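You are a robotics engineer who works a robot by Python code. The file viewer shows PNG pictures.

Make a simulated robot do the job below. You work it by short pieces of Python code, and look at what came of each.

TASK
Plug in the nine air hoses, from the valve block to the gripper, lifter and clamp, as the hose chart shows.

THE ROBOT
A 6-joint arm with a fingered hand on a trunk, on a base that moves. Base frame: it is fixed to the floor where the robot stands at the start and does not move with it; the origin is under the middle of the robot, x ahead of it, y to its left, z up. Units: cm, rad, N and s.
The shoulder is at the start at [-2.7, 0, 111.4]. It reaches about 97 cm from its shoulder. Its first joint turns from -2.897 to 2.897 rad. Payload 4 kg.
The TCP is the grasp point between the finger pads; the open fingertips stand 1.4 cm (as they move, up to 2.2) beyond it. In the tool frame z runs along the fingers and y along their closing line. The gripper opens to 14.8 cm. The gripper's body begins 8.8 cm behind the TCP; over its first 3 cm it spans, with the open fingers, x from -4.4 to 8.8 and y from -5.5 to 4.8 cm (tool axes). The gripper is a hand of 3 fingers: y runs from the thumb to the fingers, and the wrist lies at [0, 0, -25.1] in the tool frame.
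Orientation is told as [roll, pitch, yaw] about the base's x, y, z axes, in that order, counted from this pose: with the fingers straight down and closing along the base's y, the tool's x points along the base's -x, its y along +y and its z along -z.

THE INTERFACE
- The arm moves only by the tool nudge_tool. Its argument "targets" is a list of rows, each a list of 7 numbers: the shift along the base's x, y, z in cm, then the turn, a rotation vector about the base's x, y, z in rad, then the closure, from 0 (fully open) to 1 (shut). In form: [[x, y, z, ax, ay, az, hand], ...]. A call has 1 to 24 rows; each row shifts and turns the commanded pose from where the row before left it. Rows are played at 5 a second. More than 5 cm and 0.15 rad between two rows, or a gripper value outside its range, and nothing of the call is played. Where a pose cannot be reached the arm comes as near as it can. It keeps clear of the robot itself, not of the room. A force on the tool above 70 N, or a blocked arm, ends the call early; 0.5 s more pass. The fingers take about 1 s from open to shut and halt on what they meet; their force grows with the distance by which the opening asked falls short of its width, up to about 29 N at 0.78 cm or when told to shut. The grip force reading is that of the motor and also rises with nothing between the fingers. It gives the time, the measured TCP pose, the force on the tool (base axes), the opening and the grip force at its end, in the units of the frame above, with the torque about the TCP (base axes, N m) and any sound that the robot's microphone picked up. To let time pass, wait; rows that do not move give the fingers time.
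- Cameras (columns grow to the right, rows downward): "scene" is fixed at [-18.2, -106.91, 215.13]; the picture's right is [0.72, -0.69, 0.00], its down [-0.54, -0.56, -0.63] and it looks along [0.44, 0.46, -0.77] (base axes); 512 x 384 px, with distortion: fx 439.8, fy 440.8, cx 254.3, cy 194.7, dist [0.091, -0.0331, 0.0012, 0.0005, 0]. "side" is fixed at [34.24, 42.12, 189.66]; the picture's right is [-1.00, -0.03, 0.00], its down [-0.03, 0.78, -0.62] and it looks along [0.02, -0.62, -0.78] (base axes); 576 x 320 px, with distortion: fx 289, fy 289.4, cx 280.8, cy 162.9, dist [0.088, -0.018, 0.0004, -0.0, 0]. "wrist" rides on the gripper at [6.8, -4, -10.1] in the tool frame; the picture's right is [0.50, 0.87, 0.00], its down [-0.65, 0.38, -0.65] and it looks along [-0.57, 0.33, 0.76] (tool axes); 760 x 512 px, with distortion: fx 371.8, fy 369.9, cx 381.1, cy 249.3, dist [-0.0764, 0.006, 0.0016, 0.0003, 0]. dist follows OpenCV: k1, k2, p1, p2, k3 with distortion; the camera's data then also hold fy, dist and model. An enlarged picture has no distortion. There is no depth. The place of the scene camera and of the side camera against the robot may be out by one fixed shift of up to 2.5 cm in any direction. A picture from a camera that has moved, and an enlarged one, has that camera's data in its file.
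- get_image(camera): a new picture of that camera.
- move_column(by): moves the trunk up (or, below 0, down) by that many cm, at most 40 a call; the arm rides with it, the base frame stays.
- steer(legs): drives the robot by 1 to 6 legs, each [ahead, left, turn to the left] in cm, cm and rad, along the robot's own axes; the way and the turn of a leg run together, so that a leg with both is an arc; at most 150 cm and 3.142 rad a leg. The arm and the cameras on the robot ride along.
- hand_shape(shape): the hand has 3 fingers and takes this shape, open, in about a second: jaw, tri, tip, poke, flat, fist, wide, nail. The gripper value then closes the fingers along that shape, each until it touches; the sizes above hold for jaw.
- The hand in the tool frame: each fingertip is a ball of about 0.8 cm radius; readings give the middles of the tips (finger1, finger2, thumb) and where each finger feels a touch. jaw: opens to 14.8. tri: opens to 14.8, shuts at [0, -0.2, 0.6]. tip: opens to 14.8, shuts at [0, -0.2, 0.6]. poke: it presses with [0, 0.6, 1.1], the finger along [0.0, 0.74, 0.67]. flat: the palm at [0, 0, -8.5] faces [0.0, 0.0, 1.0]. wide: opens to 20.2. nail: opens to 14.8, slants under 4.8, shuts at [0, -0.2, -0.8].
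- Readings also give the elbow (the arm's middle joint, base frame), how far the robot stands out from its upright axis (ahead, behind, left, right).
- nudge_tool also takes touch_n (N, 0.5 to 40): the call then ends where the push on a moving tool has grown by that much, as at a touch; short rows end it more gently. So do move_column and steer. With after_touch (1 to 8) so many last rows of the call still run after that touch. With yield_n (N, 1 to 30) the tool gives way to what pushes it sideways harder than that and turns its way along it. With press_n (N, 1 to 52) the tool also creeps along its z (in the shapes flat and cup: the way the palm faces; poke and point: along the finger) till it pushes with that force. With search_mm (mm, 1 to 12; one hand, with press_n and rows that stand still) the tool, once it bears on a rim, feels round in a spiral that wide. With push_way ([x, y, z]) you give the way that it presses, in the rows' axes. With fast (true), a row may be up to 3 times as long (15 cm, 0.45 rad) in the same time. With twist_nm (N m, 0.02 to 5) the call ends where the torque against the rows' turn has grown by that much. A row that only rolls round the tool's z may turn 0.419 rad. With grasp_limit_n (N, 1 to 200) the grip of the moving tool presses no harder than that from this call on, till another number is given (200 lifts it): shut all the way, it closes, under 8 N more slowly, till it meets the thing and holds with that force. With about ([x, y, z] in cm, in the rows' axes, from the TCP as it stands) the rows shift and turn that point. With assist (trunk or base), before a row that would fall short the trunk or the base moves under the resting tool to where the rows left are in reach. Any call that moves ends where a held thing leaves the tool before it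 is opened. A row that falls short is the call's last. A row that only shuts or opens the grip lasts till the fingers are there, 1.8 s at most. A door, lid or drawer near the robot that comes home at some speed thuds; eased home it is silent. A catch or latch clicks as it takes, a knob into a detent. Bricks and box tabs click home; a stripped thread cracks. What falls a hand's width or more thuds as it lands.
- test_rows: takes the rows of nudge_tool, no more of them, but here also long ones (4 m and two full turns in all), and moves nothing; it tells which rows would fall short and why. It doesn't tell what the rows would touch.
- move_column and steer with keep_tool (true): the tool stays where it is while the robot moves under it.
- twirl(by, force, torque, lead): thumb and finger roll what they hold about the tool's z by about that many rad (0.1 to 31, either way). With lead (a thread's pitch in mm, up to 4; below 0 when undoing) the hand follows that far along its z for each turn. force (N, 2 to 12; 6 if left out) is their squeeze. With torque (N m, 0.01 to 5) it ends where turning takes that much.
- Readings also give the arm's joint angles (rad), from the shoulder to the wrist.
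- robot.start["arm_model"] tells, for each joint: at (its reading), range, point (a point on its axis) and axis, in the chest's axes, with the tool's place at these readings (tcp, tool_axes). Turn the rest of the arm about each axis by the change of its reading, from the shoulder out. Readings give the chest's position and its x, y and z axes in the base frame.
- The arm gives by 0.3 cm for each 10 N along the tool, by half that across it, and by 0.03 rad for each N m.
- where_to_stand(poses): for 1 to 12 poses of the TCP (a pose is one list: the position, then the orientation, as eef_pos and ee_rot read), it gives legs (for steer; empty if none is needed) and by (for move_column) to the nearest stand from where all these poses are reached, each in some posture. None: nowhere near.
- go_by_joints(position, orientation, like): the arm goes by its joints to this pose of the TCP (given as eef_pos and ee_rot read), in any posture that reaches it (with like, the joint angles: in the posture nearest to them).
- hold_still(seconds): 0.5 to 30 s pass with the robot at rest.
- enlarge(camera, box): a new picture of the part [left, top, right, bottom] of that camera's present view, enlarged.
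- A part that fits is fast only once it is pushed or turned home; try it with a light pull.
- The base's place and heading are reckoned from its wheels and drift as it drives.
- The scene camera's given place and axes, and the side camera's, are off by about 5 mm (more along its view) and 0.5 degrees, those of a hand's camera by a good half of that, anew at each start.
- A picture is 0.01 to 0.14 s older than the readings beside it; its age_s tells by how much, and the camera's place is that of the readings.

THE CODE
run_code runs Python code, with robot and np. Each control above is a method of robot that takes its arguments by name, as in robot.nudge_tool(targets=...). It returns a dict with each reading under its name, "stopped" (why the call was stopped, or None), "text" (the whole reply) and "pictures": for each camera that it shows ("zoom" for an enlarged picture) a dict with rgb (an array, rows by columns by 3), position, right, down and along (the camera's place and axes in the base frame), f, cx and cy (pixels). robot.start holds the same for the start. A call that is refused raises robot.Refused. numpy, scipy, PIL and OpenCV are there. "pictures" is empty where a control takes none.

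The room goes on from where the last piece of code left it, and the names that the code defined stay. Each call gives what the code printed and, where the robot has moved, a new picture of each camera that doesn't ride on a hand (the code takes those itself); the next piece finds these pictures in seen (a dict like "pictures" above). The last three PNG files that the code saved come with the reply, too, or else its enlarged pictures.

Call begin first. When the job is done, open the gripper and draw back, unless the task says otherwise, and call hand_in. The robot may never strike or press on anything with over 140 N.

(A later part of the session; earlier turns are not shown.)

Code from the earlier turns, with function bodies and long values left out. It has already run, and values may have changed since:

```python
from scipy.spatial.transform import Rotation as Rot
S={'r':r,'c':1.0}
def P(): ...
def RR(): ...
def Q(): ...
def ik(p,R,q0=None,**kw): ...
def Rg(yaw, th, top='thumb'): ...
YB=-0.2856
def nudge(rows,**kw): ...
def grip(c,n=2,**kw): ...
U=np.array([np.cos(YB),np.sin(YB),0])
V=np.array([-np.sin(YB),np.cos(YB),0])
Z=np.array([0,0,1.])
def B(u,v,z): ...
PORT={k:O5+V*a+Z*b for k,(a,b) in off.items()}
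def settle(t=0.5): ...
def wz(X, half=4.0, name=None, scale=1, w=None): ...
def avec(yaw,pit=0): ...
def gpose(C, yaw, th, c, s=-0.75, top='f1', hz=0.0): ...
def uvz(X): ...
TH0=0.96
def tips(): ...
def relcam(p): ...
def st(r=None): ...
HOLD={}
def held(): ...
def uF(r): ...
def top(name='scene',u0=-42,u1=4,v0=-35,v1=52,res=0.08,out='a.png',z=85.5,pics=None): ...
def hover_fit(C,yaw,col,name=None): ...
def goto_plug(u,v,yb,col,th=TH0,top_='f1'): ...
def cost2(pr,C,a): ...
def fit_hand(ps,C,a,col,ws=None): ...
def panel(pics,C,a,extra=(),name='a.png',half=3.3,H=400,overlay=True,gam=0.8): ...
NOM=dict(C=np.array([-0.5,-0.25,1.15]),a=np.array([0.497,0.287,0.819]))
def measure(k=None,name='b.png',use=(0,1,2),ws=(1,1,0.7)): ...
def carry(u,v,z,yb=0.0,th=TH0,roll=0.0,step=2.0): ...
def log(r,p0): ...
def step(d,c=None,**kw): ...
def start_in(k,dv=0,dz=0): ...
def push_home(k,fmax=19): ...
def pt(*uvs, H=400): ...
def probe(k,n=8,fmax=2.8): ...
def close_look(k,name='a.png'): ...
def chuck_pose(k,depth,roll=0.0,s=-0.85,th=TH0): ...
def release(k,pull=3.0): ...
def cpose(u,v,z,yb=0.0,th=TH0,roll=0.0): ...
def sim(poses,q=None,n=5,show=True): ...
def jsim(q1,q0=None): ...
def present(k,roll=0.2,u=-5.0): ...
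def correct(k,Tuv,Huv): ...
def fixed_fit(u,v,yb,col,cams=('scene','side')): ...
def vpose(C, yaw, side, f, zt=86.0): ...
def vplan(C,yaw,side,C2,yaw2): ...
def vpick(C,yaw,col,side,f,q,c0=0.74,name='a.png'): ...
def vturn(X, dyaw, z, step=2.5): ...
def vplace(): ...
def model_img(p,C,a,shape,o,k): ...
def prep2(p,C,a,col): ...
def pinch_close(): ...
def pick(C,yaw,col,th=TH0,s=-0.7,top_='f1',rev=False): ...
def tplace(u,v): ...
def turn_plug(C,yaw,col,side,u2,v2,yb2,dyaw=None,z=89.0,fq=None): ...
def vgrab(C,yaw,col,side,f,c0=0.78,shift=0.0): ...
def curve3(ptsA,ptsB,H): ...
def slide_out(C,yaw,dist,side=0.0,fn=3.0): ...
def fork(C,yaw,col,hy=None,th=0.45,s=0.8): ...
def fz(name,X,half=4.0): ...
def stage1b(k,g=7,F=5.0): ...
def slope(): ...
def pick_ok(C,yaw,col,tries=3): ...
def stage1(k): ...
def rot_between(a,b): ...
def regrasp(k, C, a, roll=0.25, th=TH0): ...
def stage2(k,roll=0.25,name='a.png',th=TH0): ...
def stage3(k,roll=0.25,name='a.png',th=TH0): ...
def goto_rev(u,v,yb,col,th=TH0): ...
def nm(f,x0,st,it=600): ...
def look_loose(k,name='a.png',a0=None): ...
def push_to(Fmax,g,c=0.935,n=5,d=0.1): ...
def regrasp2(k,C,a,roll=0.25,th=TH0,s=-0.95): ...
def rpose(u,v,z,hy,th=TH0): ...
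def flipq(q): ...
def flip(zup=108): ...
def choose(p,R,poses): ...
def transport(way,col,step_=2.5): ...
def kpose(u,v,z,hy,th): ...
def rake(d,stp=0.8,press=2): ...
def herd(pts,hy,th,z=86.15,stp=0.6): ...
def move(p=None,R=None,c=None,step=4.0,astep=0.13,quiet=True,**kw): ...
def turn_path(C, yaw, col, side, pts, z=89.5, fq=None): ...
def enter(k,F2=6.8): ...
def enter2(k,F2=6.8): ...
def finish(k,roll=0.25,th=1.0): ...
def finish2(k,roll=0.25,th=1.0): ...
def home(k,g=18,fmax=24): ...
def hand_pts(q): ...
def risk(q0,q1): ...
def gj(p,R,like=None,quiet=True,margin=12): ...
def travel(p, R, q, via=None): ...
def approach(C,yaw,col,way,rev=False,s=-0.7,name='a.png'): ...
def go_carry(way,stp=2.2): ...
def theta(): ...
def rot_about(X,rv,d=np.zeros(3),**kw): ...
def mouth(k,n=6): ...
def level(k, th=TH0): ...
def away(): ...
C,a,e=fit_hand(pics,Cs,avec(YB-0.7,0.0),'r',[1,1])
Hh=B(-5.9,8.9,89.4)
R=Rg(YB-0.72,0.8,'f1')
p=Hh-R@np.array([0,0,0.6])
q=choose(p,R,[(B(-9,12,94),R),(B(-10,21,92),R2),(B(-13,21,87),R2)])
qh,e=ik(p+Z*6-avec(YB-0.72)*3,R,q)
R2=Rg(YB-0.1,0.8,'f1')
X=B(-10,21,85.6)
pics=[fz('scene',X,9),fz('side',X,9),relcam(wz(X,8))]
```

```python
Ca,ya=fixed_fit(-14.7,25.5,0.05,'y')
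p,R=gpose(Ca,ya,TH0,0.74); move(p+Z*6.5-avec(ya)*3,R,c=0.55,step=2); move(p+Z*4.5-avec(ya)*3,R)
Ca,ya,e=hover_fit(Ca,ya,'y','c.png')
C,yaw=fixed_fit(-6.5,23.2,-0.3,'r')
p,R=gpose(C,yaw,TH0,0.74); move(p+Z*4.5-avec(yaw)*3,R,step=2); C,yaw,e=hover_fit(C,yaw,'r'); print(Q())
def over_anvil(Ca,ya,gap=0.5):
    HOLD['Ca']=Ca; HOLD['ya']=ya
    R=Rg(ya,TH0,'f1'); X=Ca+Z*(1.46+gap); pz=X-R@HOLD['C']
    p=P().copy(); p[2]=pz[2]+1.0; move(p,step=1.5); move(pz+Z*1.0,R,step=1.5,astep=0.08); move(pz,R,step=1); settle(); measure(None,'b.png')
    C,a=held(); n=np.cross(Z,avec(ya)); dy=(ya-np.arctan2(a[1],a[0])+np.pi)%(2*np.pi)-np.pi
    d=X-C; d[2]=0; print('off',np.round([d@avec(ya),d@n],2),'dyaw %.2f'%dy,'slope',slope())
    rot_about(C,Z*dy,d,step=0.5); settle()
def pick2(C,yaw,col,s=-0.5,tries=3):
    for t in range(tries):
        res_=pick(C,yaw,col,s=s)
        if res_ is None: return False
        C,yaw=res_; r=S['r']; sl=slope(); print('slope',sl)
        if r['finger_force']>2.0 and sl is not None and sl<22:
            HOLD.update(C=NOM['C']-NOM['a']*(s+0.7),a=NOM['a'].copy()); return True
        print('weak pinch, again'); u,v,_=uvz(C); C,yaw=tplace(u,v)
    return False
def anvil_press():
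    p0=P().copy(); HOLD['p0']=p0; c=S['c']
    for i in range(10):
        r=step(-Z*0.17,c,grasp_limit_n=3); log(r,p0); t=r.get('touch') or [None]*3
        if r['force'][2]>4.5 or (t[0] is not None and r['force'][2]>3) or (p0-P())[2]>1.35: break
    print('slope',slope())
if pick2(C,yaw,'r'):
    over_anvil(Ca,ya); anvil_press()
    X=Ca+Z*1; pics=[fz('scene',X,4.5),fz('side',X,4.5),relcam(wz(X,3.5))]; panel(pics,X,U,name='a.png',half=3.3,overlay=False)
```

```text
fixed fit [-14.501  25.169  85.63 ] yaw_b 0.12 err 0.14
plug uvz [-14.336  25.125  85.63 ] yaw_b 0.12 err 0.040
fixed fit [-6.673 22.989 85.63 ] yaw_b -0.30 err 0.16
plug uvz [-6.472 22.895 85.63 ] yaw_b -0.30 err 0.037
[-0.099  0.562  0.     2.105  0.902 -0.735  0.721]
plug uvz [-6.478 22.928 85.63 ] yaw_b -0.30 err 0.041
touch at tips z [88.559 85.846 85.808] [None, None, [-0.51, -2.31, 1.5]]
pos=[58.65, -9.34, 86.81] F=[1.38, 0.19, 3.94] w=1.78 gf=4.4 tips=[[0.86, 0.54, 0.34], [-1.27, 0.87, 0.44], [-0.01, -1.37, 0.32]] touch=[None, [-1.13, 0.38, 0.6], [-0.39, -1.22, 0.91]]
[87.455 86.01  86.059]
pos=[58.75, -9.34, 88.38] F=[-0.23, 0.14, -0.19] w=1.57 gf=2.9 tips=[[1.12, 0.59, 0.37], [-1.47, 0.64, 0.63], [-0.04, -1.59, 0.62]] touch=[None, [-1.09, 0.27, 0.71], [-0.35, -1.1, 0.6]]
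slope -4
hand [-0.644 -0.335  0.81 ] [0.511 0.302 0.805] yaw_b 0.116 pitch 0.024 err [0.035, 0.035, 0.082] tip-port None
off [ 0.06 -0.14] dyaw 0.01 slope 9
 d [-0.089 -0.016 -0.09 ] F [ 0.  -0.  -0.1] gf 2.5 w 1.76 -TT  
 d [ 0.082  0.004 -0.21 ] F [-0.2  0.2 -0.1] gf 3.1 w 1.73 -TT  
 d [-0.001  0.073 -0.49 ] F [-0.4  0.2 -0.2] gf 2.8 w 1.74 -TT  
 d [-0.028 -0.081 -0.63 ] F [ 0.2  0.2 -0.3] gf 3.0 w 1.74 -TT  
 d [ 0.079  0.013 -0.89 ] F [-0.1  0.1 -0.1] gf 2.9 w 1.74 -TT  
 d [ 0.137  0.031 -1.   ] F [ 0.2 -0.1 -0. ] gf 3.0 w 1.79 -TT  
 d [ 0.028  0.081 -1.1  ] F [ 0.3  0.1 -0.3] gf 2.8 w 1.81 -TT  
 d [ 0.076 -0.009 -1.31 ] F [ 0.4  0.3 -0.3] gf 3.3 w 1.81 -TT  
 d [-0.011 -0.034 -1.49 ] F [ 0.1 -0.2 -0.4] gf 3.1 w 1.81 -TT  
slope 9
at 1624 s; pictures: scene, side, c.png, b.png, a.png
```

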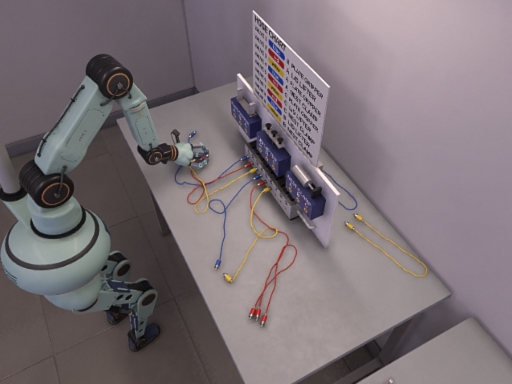

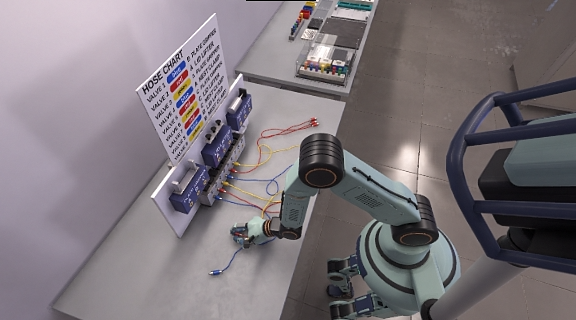

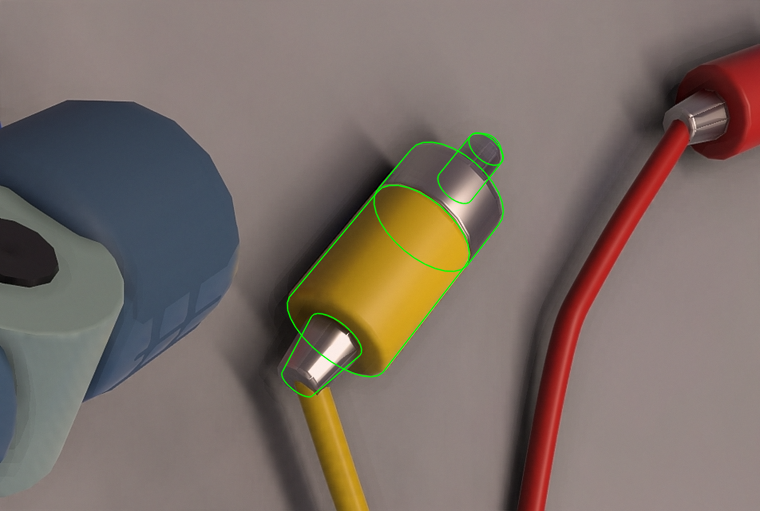

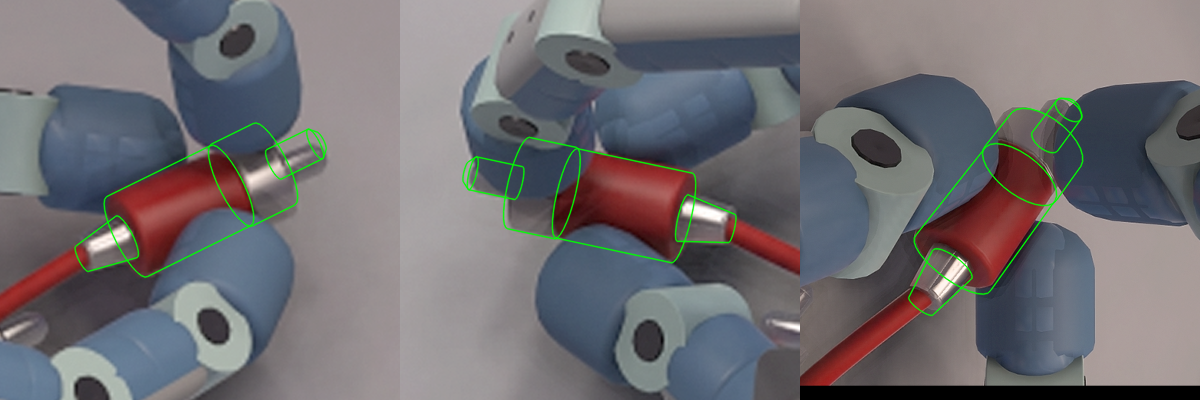

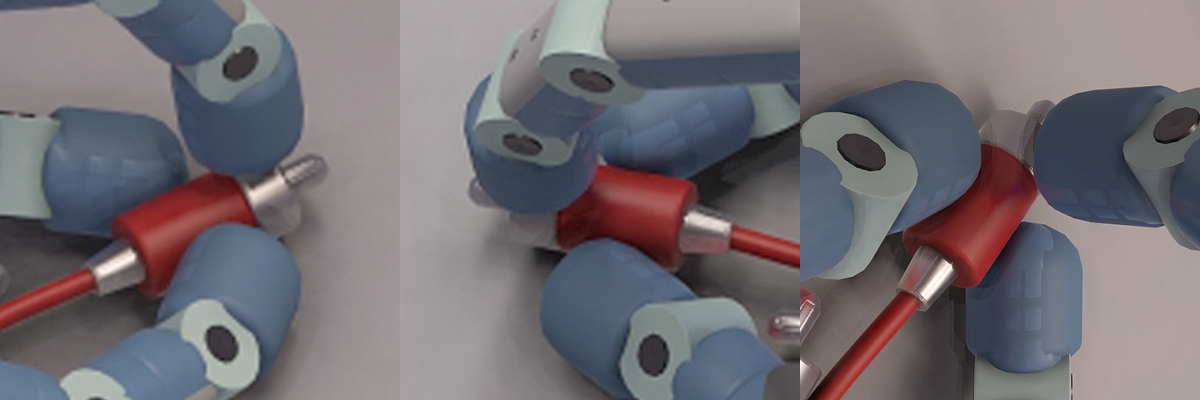

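```python
def over_seated(k,gap=0.45,uc=-2.6):
    v_=uvz(PORT[k])[1]; X=B(uc,v_,89.14+1.46+gap); R=Rg(YB,TH0,'f1')
    p=P().copy(); p[2]=max(p[2],92.8); move(p,step=2); move(X-U*1.5+Z*1.0-R@HOLD['C'],R,step=2,astep=0.08); move(X-U*0.3-R@HOLD['C'],R,step=1); settle(); measure(None,'b.png')
    C,a=held(); dy=-np.arctan2(a@V,a@U); d=X-C; print('off',np.round([d@U,d@V,d[2]],2),'dyaw %.2f'%dy,'slope',slope())
    rot_about(C,Z*dy,d,step=0.5); settle(); return X
X=over_seated('V1'); anvil_press()
X=X-Z*0.8; pics=[fz('scene',X,4.5),fz('side',X,4.5),relcam(wz(X,3.5))]; panel(pics,X,U,name='a.png',half=3.3,overlay=False)
```

```text
hand [-0.585 -0.277  0.768] [0.596 0.303 0.744] yaw_b 0.034 pitch 0.123 err [0.033, 0.065, 0.106] tip-port None
off [ 0.19 -0.14 -0.2 ] dyaw -0.03 slope 6
 d [-0.063  0.002 -0.1  ] F [ 0.2 -0.4  0.2] gf 3.2 w 1.81 -TT  
 d [ 0.001 -0.073 -0.33 ] F [ 0.1 -0.  -0.6] gf 2.6 w 1.81 -TT  
 d [-0.027  0.055 -0.51 ] F [ 0.1 -0.2  0.5] gf 3.0 w 1.83 -TT  
 d [-0.017  0.057 -0.69 ] F [-0.1  0.1  0.9] gf 2.8 w 1.84 -TT  
 d [-0.071 -0.042 -0.81 ] F [-0.3  0.2  2.9] gf 3.5 w 1.84 -TT  
 d [-0.074  0.072 -1.01 ] F [-0.4  0.1  3.9] gf 3.1 w 1.83 -TT  
 d [-0.135 -0.072 -1.02 ] F [-1.1  0.8  4. ] gf 2.7 w 1.8 TTT  
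slope 2
at 1634 s; pictures: scene, side, b.png, a.png
```

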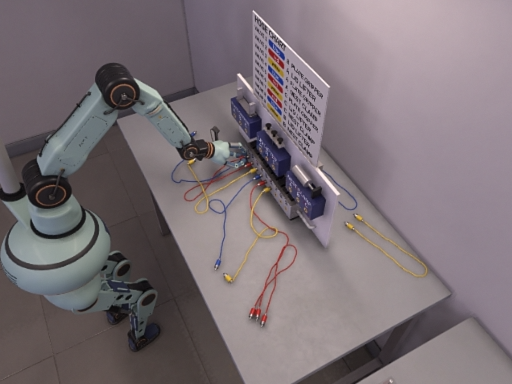

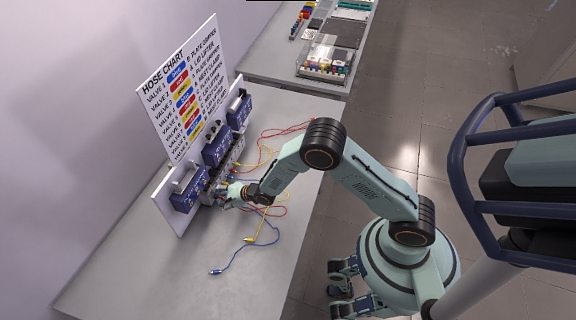

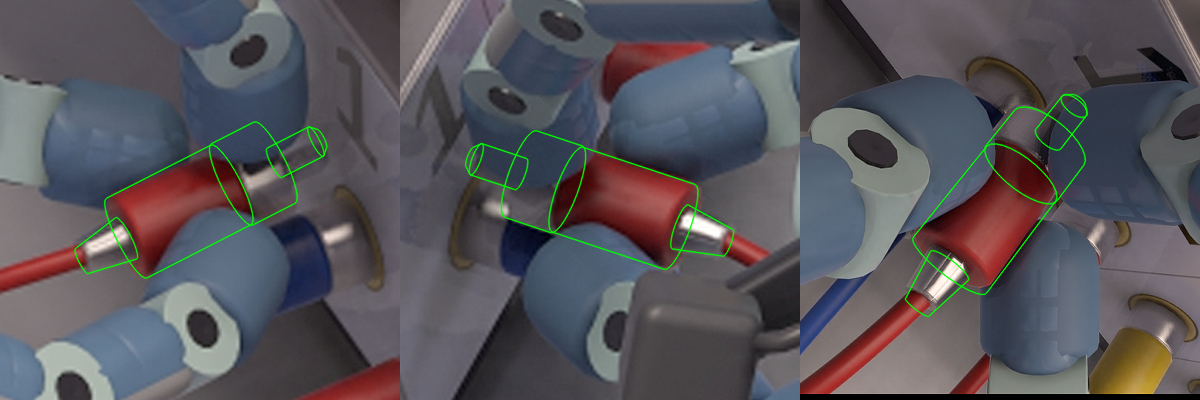

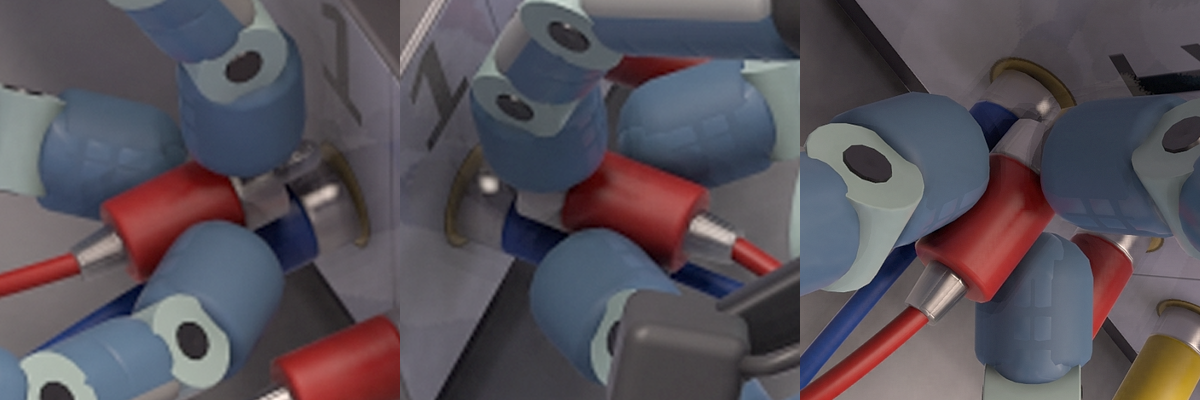

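```python
p0=HOLD['p0']
for i in range(5):
    r=step(-Z*0.15+U*0.03,0.9,grasp_limit_n=1.5); log(r,p0); tp=tips(); print('   side tips z',np.round(tp[1:,2],2),'slope',slope())
    if r['force'][2]>6 or tp[1:,2].mean()<90.1: break
pics=[fz('scene',X,4.5),fz('side',X,4.5),relcam(wz(X,3.5))]; panel(pics,X,U,name='a.png',half=3.3,overlay=False)
```

```text
d [-0.047  0.017 -1.26 ] F [-1.2 -0.8  4.7] gf 1.4 w 1.75 TTT  
   side tips z [89.94 89.8 ] slope -14
at 1635 s; pictures: scene, side, a.png
```

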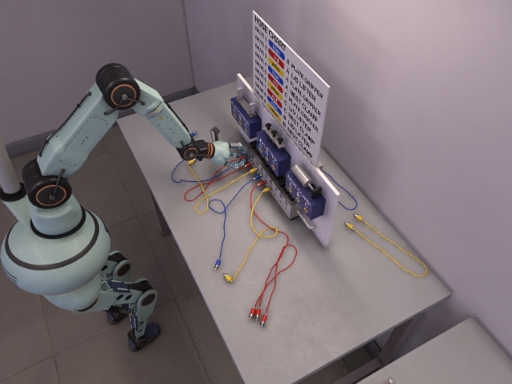

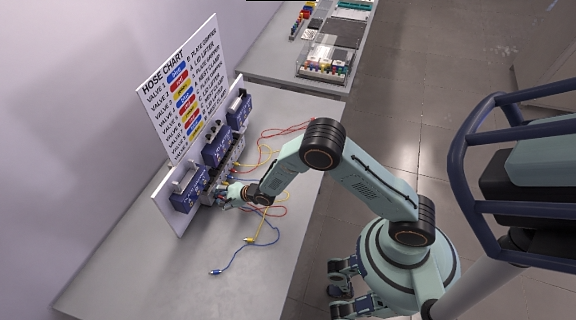

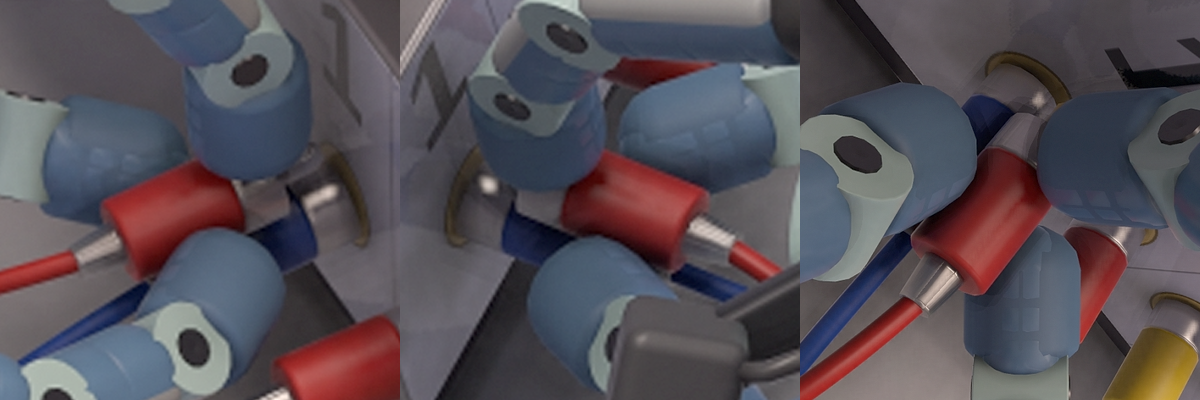

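```python
r=step(Z*0.05,1.0,grasp_limit_n=5); log(r,p0); print(slope())
r=step(Z*0.4,1.0,grasp_limit_n=8); log(r,p0); print(slope())
r=move(P()+Z*2.0-U*1.0,step=0.5); r=move(P()+Z*2.0-U*4.0,step=1.5); settle(); st(); print(slope())
HOLD['C']=np.array([0,0,1.0]); HOLD['a']=np.array([0.25,0.15,0.95]); HOLD['a']/=np.linalg.norm(HOLD['a']); measure(None,'b.png')
r=grip(1.0,5,grasp_limit_n=16); settle(1.5); st(); measure(None,'a.png')
```

```text
d [-0.015  0.016 -1.24 ] F [-0.1  0.3  2.6] gf 4.8 w 1.74 TTT  
-17
 d [ 0.192  0.058 -0.74 ] F [-0.   0.2  0. ] gf 5.7 w 1.63 TTT  
-21
pos=[55.1, -17.29, 95.12] F=[0.18, -0.17, -0.2] w=1.62 gf=5.7 tips=[[1.13, 0.57, 0.37], [-1.18, 0.93, 0.58], [-0.03, -1.51, 0.53]] touch=[[0.67, 0.49, 0.84], [-0.78, 0.41, 0.37], [-0.19, -0.94, 0.38]]
-18
hand [-0.184 -0.113  0.53 ] [0.573 0.271 0.774] yaw_b 0.016 pitch 0.077 err [0.037, 0.07, 0.165] tip-port None
pos=[55.1, -17.29, 95.12] F=[0.01, 0.13, -0.03] w=1.6 gf=11.2 tips=[[1.13, 0.57, 0.37], [-1.15, 0.93, 0.5], [-0.01, -1.37, 0.52]] touch=[[0.69, 0.49, 0.98], [-0.74, 0.43, 0.38], [-0.08, -0.92, 0.38]]
hand [-0.171 -0.116  0.444] [0.557 0.251 0.792] yaw_b 0.026 pitch 0.048 err [0.035, 0.066, 0.166] tip-port None
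at 1642 s; pictures: scene, side, b.png, a.png
```

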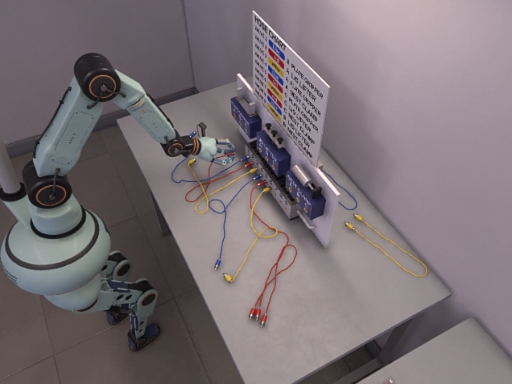

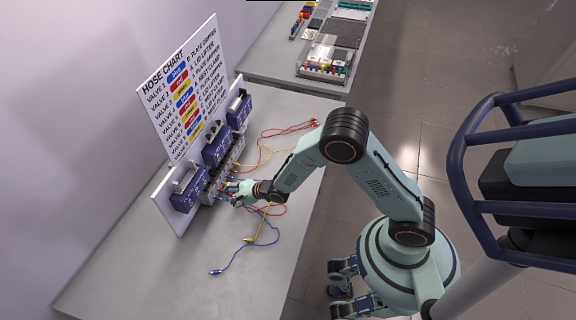

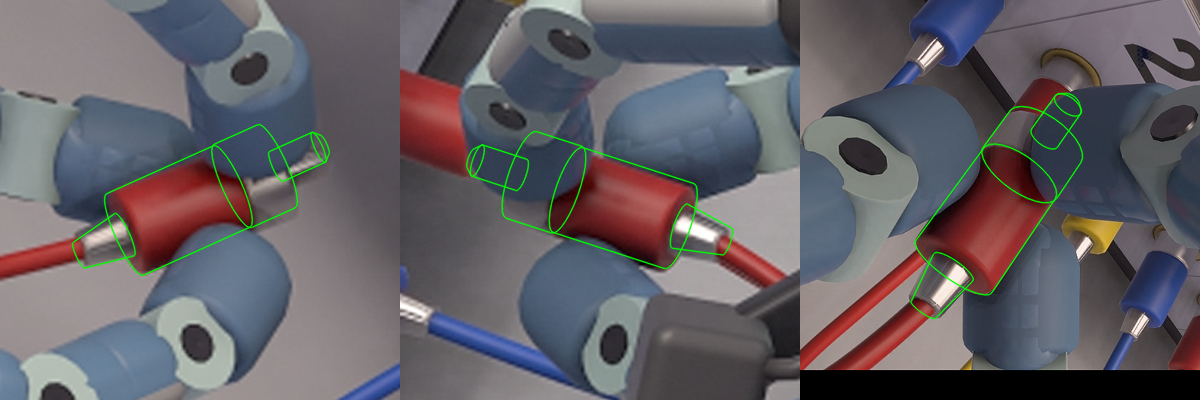

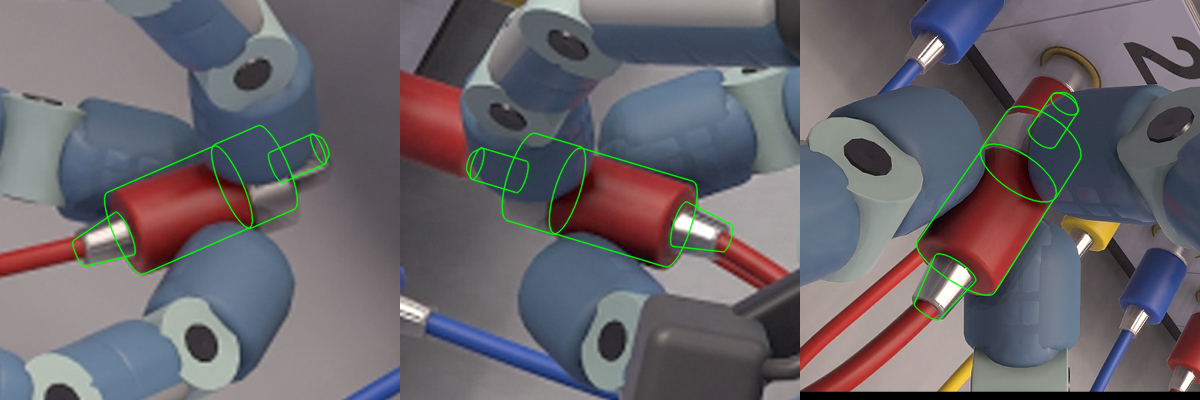

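```python
r=grip(1.0,1,grasp_limit_n=8); k='LA'
way=[(-9,10,100,0,0.05),(-6,4.8,101.5,0,0.1)]
q,w=sim([cpose(*a_[:4],roll=a_[4]) for a_ in way]+[cpose(-2,4.8,101.5,0,1.5,0.1)])
if go_carry(way): present(k,roll=0.1); print(slope())
```

```text
[ 0.423  0.311  0.     2.212 -0.357 -0.501  1.378] 0.000
[ 0.555  0.357  0.     2.071 -0.741 -0.476  1.722] 0.000
[ 0.508  0.644  0.     2.088 -0.239 -1.239  1.282] 0.000
[-0.4  0.7  0.2] 5.5 -12 | [ 0.6  1.5 -0.7] 5.5 -11 | 
hand [-0.24  -0.196  0.358] [0.557 0.302 0.773] yaw_b 0.007 pitch 0.083 err [0.036, 0.072, 0.163] tip-port [-2.81   0.068  0.166]
pos=[56.96, -28.07, 101.99] F=[-0.38, 0.31, -0.77] w=1.64 gf=5.4 tips=[[1.0, 0.56, 0.38], [-1.22, 0.85, 0.49], [0.08, -1.52, 0.53]] touch=[[0.66, 0.4, 1.01], [-0.9, 0.35, 0.46], [-0.15, -0.89, 0.52]]
[ 0.536  0.4    0.     1.913 -1.042 -0.332  2.054]
hand [-0.21  -0.195  0.375] [0.579 0.282 0.765] yaw_b 0.026 pitch 0.015 err [0.045, 0.164, 0.132] tip-port [-0.719 -0.095  0.053]
-6
at 1652 s; pictures: scene, side, b.png, a.png
```

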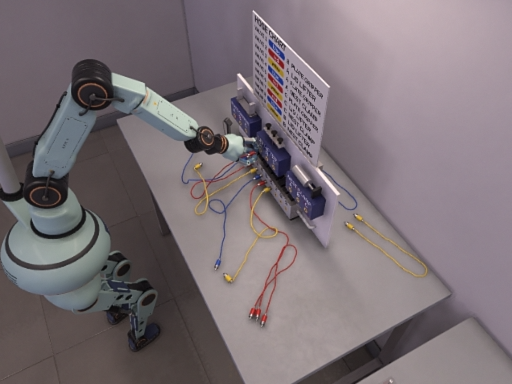

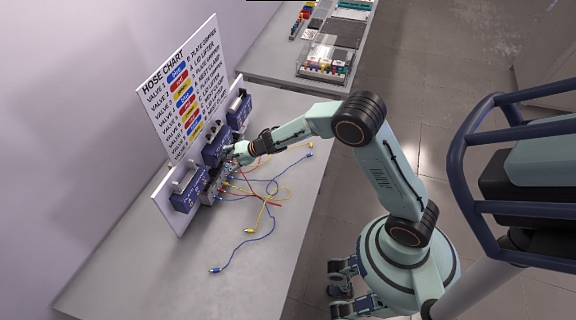

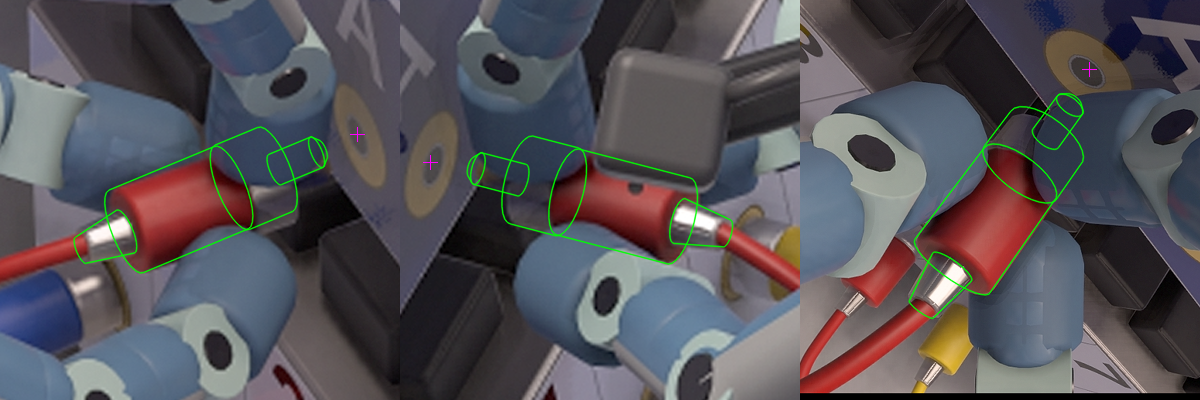

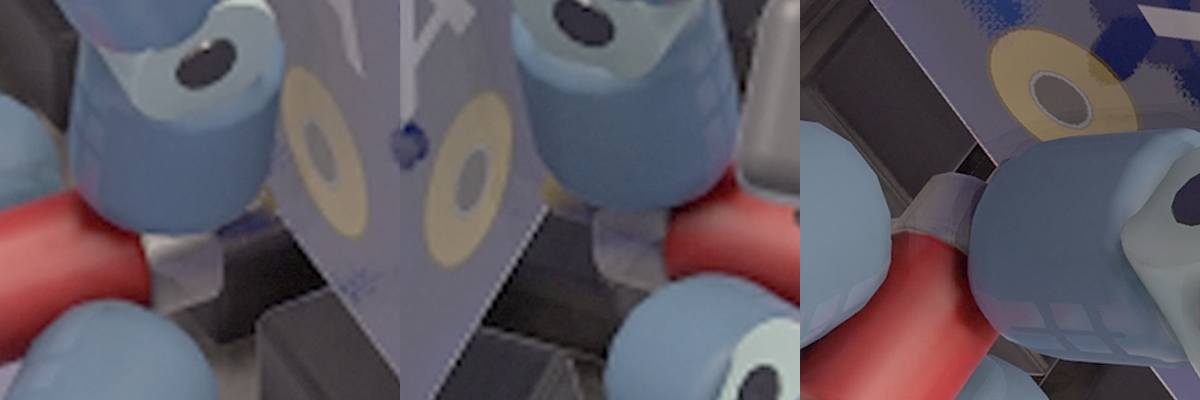

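```python
correct(k,[(271,186),(545,184)],[(320,151),(470,179)]); settle()
p0=P().copy(); HOLD['p0']=p0
for i in range(7):
    r=step(U*0.15-Z*0.01); log(r,p0)
    if uF(r)[0]<-3.3: break
print([None if t is None else uvz(P()+RR()@np.array(t))-uvz(PORT[k]) for t in (r.get('touch') or [])],slope()); close_look(k)
```

```text
tip-hole [-0.695 -0.203 -0.016] [0.05, 0.05] [0.01, 0.01] hole-port [-0.015 -0.    -0.049] fit [-0.719 -0.095  0.053]
 d [ 0.295 -0.078  0.09 ] F [ 0.4 -0.2 -0.5] gf 5.5 w 1.79 TTT  
 d [ 0.313  0.105 -0.01 ] F [0.1 0.3 0. ] gf 5.7 w 1.79 TTT  
 d [0.583 0.039 0.02 ] F [-0.7 -0.1  0. ] gf 5.2 w 1.78 TTT  
 d [ 0.592  0.011 -0.02 ] F [-2.6 -0.9  2.5] gf 7.6 w 1.76 TTT  
 d [ 0.643  0.016 -0.01 ] F [-3.2 -0.8  2.1] gf 8.4 w 1.69 TTT  
 d [ 0.756 -0.013  0.16 ] F [-3.7 -0.3  2. ] gf 7.9 w 1.69 TTT  
[array([-1.099, -0.047,  0.786]), array([-2.123, -0.67 , -0.105]), array([-2.175,  0.793, -0.001])] -12
hand [-0.424 -0.345  0.37 ] [0.616 0.361 0.7  ] yaw_b -0.031 pitch 0.105 err [0.043, 0.15, 0.135] tip-port [0.221 0.082 0.296]
at 1665 s; pictures: scene, side, b.png, a.png
```

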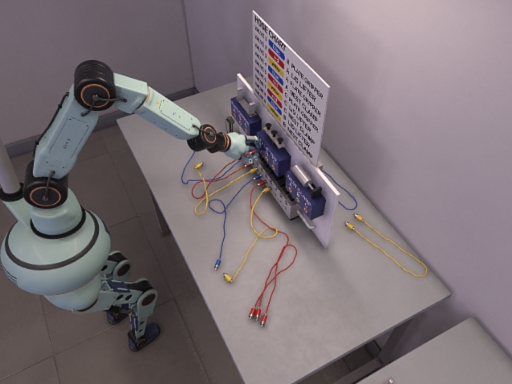

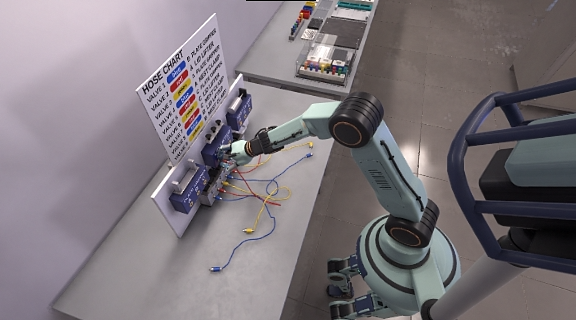

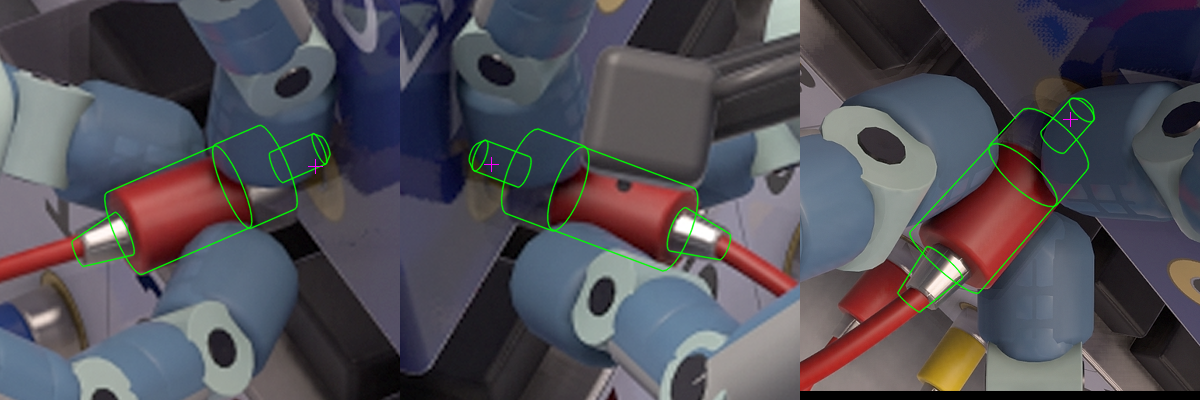

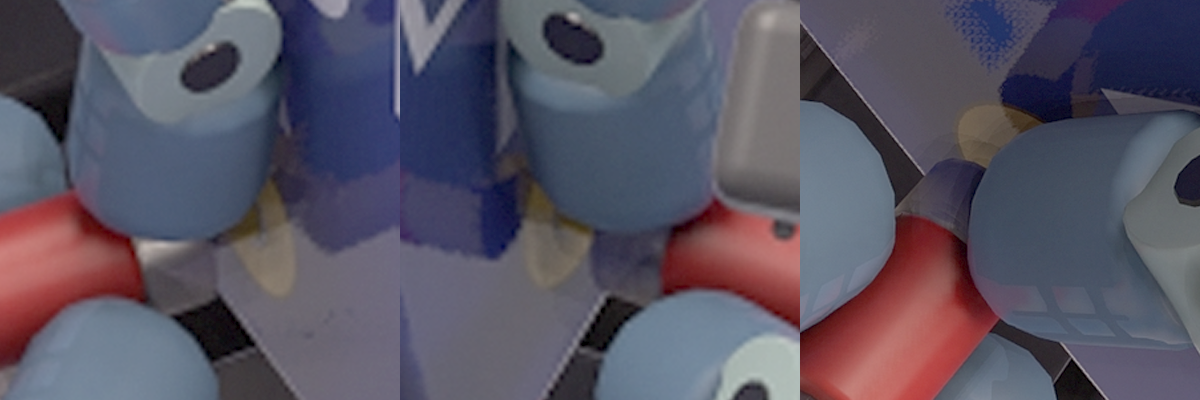

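```python
def flatten(k,th,F=4.0,dth=0.11):
    while theta()<th-0.03:
        tp=tips(); M=(tp[1]+tp[2])/2; d=min(dth,th-theta()); f=-uF(S['r'])[0]
        Ro=Rot.from_rotvec(-V*d).as_matrix(); sh=(Ro@(P()-M)-(P()-M))+U*np.clip((F-f)*0.04,-0.1,0.12)
        r=nudge([list(sh/2)+list(-V*d/2)+[S['c']]]*2+[[0,0,0,0,0,0,S['c']]]*2); print('th %.2f'%theta(),slope(),end=''); log(r,HOLD['p0'])
        if r['stopped'] or r['gripper_width']<0.9: return False
    return True
def remeasure(k,depth=0.25,name='a.png'):
    HOLD['C']=RR().T@(PORT[k]-U*(2.31-depth)-P()); HOLD['a']=RR().T@U; close_look(k,name)
ok=flatten(k,1.25)
if ok: remeasure(k)
```

```text
th 1.00 -6 d [0.757 0.018 0.   ] F [-4.4  0.3  0.7] gf 8.1 w 1.63 TTT  
th 1.10 1 d [ 0.649 -0.076 -0.09 ] F [-2.9  0.5 -0.9] gf 8.4 w 1.6 TTT  
th 1.21 -8 d [ 0.613 -0.129 -0.13 ] F [-3.2  0.3 -1.6] gf 7.6 w 1.72 TTT  
th 1.25 -5 d [ 0.598 -0.113 -0.16 ] F [-2.9  0.3 -2.2] gf 7.8 w 1.72 TTT  
hand [-0.287 -0.249  0.334] [0.434 0.2   0.878] yaw_b 0.044 pitch 0.173 err [0.033, 0.035, 0.103] tip-port [0.29  0.124 0.319]
at 1669 s; pictures: scene, side, b.png, a.png
```

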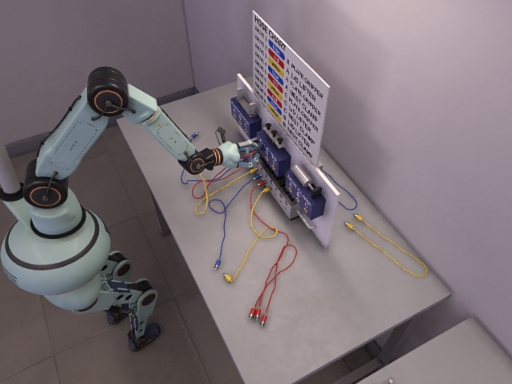

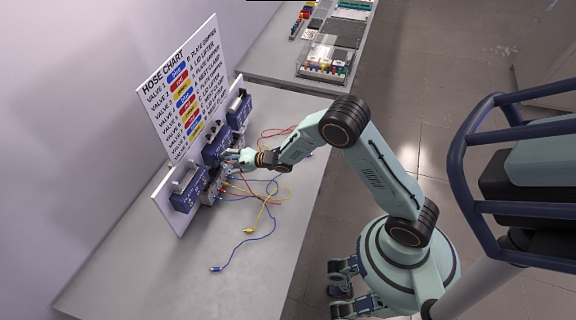

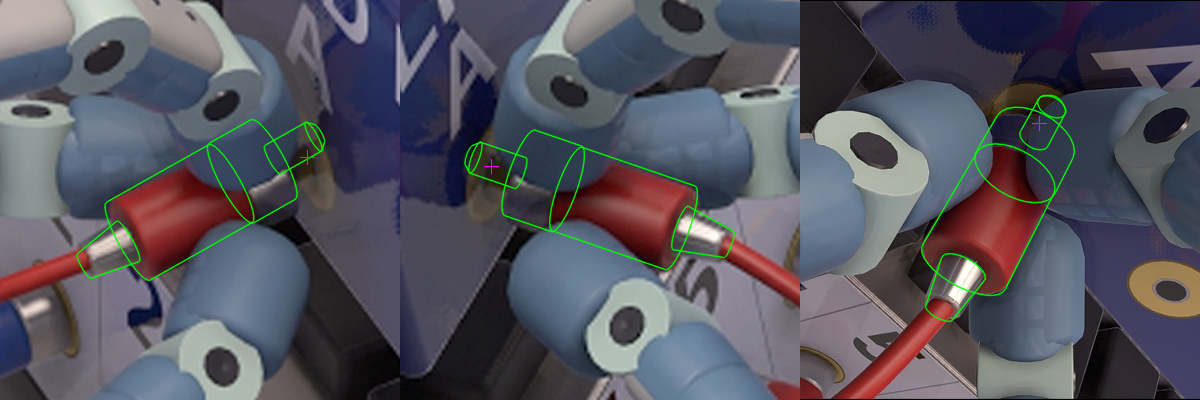

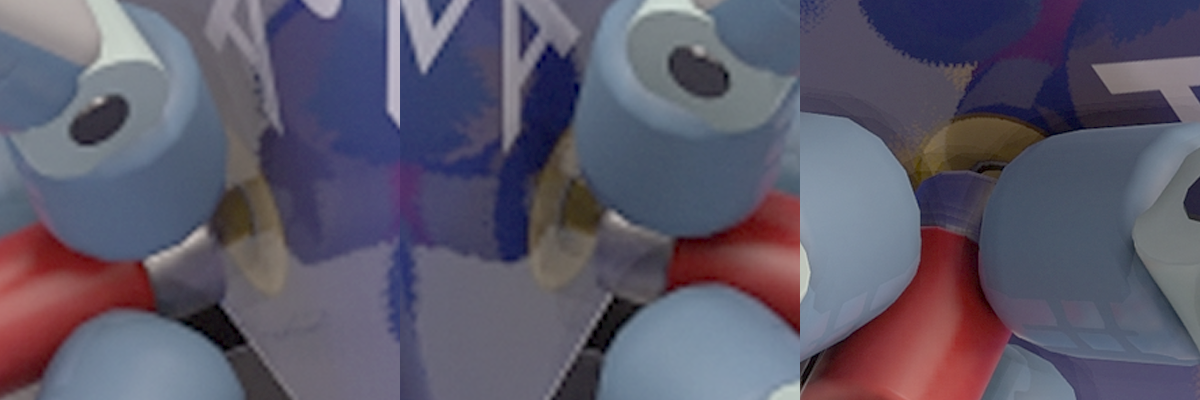

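```python
r=step(Z*0.12+U*0.1,1.0,grasp_limit_n=12); log(r,p0)
for i in range(6):
    r=step(U*0.15+Z*0.02); log(r,p0); print(slope())
    if uF(r)[0]<-9 or 'heard' in r or r['gripper_width']<1.2: break
print([None if t is None else uvz(P()+RR()@np.array(t))-uvz(PORT[k]) for t in (r.get('touch') or [])],uvz(tips()[0])); remeasure(k,0.5)
```

```text
d [ 0.63  -0.082 -0.12 ] F [-3.1 -0.4 -2.9] gf 12.2 w 1.72 TTT  
 d [0.674 0.015 0.   ] F [-6.1 -0.2 -3.2] gf 12.2 w 1.64 TTT  
-12
 d [0.719 0.039 0.02 ] F [-7.9 -0.7 -3. ] gf 11.9 w 1.56 TTT  
-12
 d [0.871 0.021 0.   ] F [-9.1 -0.  -3.1] gf 11.7 w 1.67 TTT  
-9
[array([-1.336, -0.07 ,  0.576]), array([-1.653, -0.649, -0.314]), array([-1.692,  0.738, -0.116])] [ -1.306   4.832 102.83 ]
hand [-0.364 -0.313  0.205] [0.394 0.191 0.899] yaw_b 0.031 pitch 0.126 err [0.031, 0.036, 0.134] tip-port [0.426 0.247 0.323]
at 1672 s; pictures: scene, side, b.png, a.png
```

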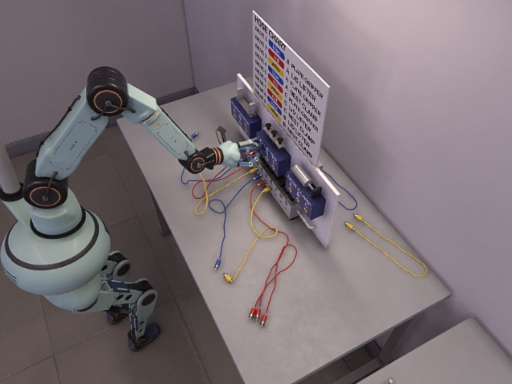

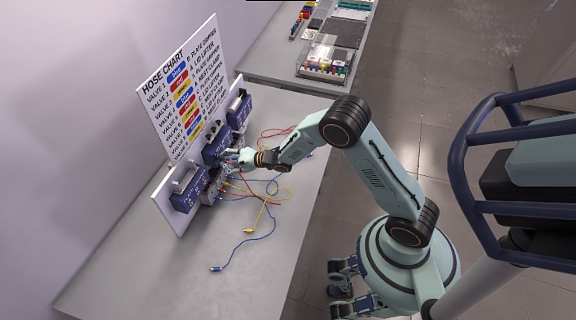

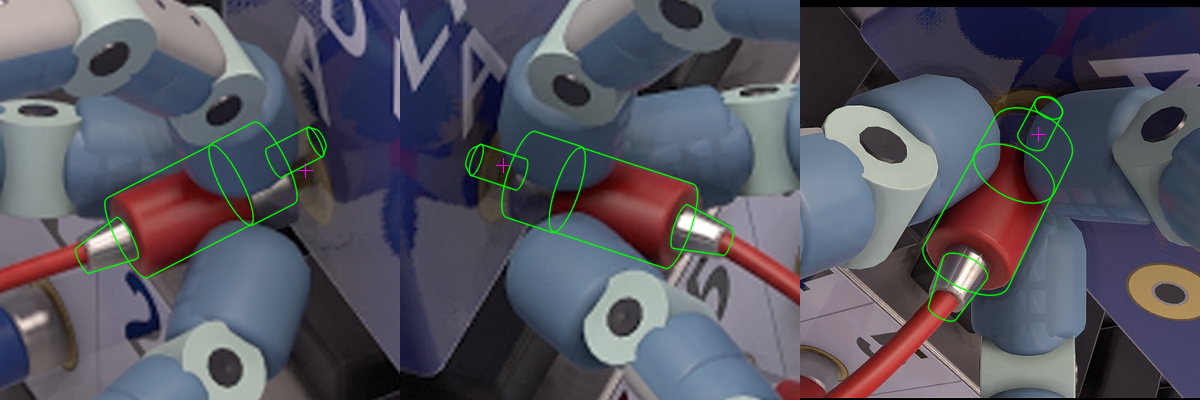

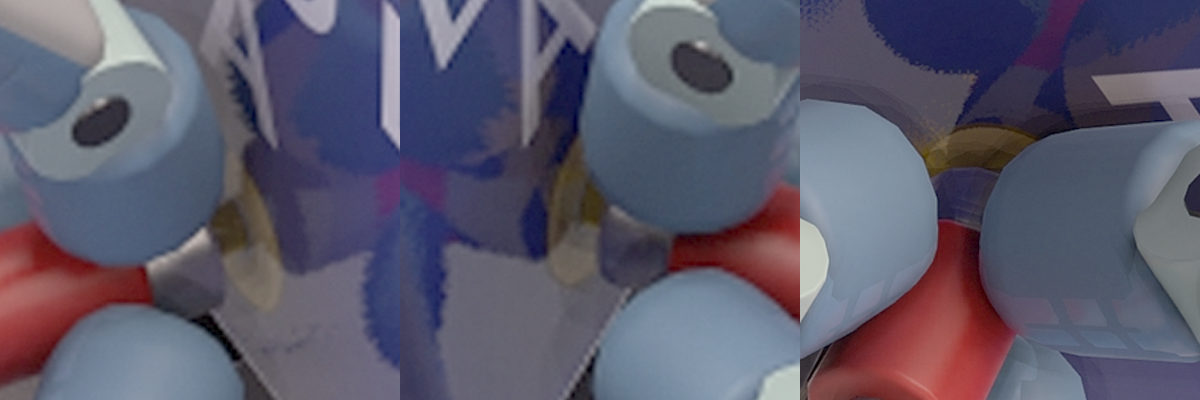

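```python
def chuck_pose(k,depth,roll=0.0,s=-0.85,th=TH0):
    hz=np.interp(th,[0.96,1.25,1.57],[0.5,0.68,0.76])
    C=PORT[k]-U*(2.31-depth); p,R=gpose(C,YB,th,0.9,s=s,hz=-hz); Ro=Rot.from_rotvec(U*roll).as_matrix()
    return C+Ro@(p-C),Ro@R
r=step(U*0.15+Z*0.04,1.0,grasp_limit_n=14); log(r,p0)
if uF(r)[0]>-10.5: r=step(U*0.12+Z*0.02); log(r,p0)
print(finish(k,roll=0.1,th=1.25))
```

```text
d [0.903 0.052 0.14 ] F [-10.4  -0.5  -3.2] gf 13.9 w 1.72 TTT  
 d [1.055 0.035 0.02 ] F [-12.1  -0.6  -3. ] gf 13.8 w 1.7 TTT  
 d [1.019 0.014 0.02 ] F [-6.8 -0.3 -3.1] gf 14.1 w 1.75 TTT  
loose [ 0.512 -0.129  0.185] yaw_b -0.047 pitch 0.084 [0.029, 0.063, 0.085]
[-0.162 -0.083  0.054]
 d [-0.085 -0.099 -0.21 ] F [-2.5 -0.5  1. ] gf 18.4 w 2.15 TTT  
 d [ 0.499 -0.132 -0.05 ] F [-9.6 -0.2  1.6] gf 18.5 w 2.15 TTT  snap
 d [ 0.482 -0.075 -0.1  ] F [-12.7   0.4   2.7] gf 17.9 w 2.16 TTT  
down 0
pull test d [-0.287 -0.086 -0.12 ] F [ 2.2 -0.1  1.6] gf 18.3 w 1.07 TTT  
 d [-1.6   -0.063  0.14 ] F [1.  0.2 0.6] gf 0.0 w 2.54   
 d [-4.05 -0.11  4.25] F [-0.6 -0.5  0.5] gf 0.0 w 2.82   
True
at 1698 s; pictures: scene, side, a.png, c.png
```

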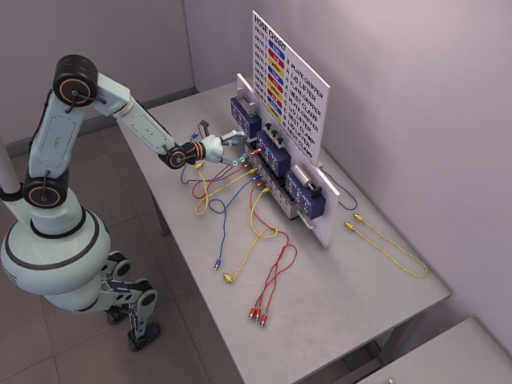

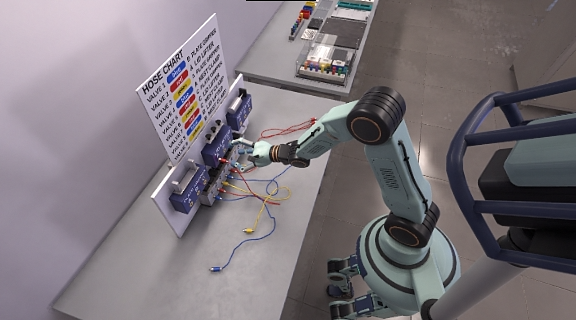

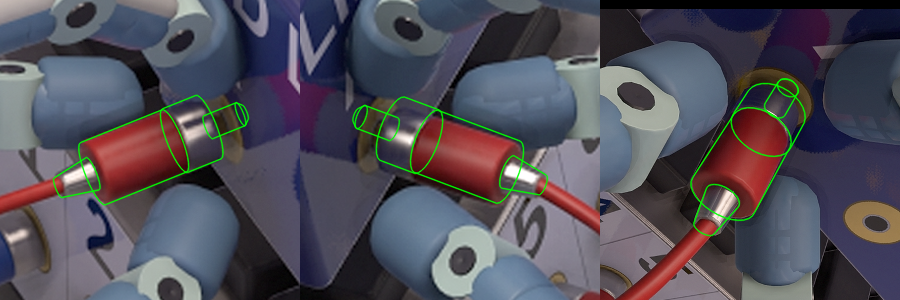

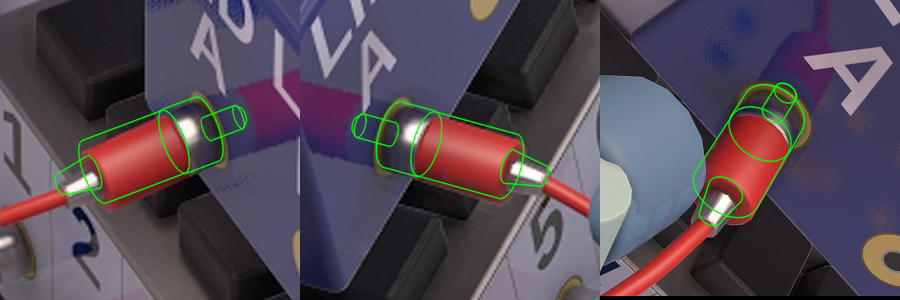

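```python
away(); top('scene',-42,6,-10,55,0.07,'a.png'); top('side',-42,6,-10,55,0.07,'b.png')
```

```text
SHORT [-20.487   4.579 112.91 ] [-30.      4.556 115.   ] t: 1700.4 | eef_pos: [40.36, -23.04, 112.91] | ee_rot: [0.885, 1.057, -2.439] | force: [0.6, -0.6, 0.8] | moment: [0.01, -0.01, 0.01] | gripper_width: 5.43 | finger_force: 0.1 | shape: tip | fingertips: [[3.09, 1.77,
at 1703 s; pictures: scene, side, a.png, b.png
```

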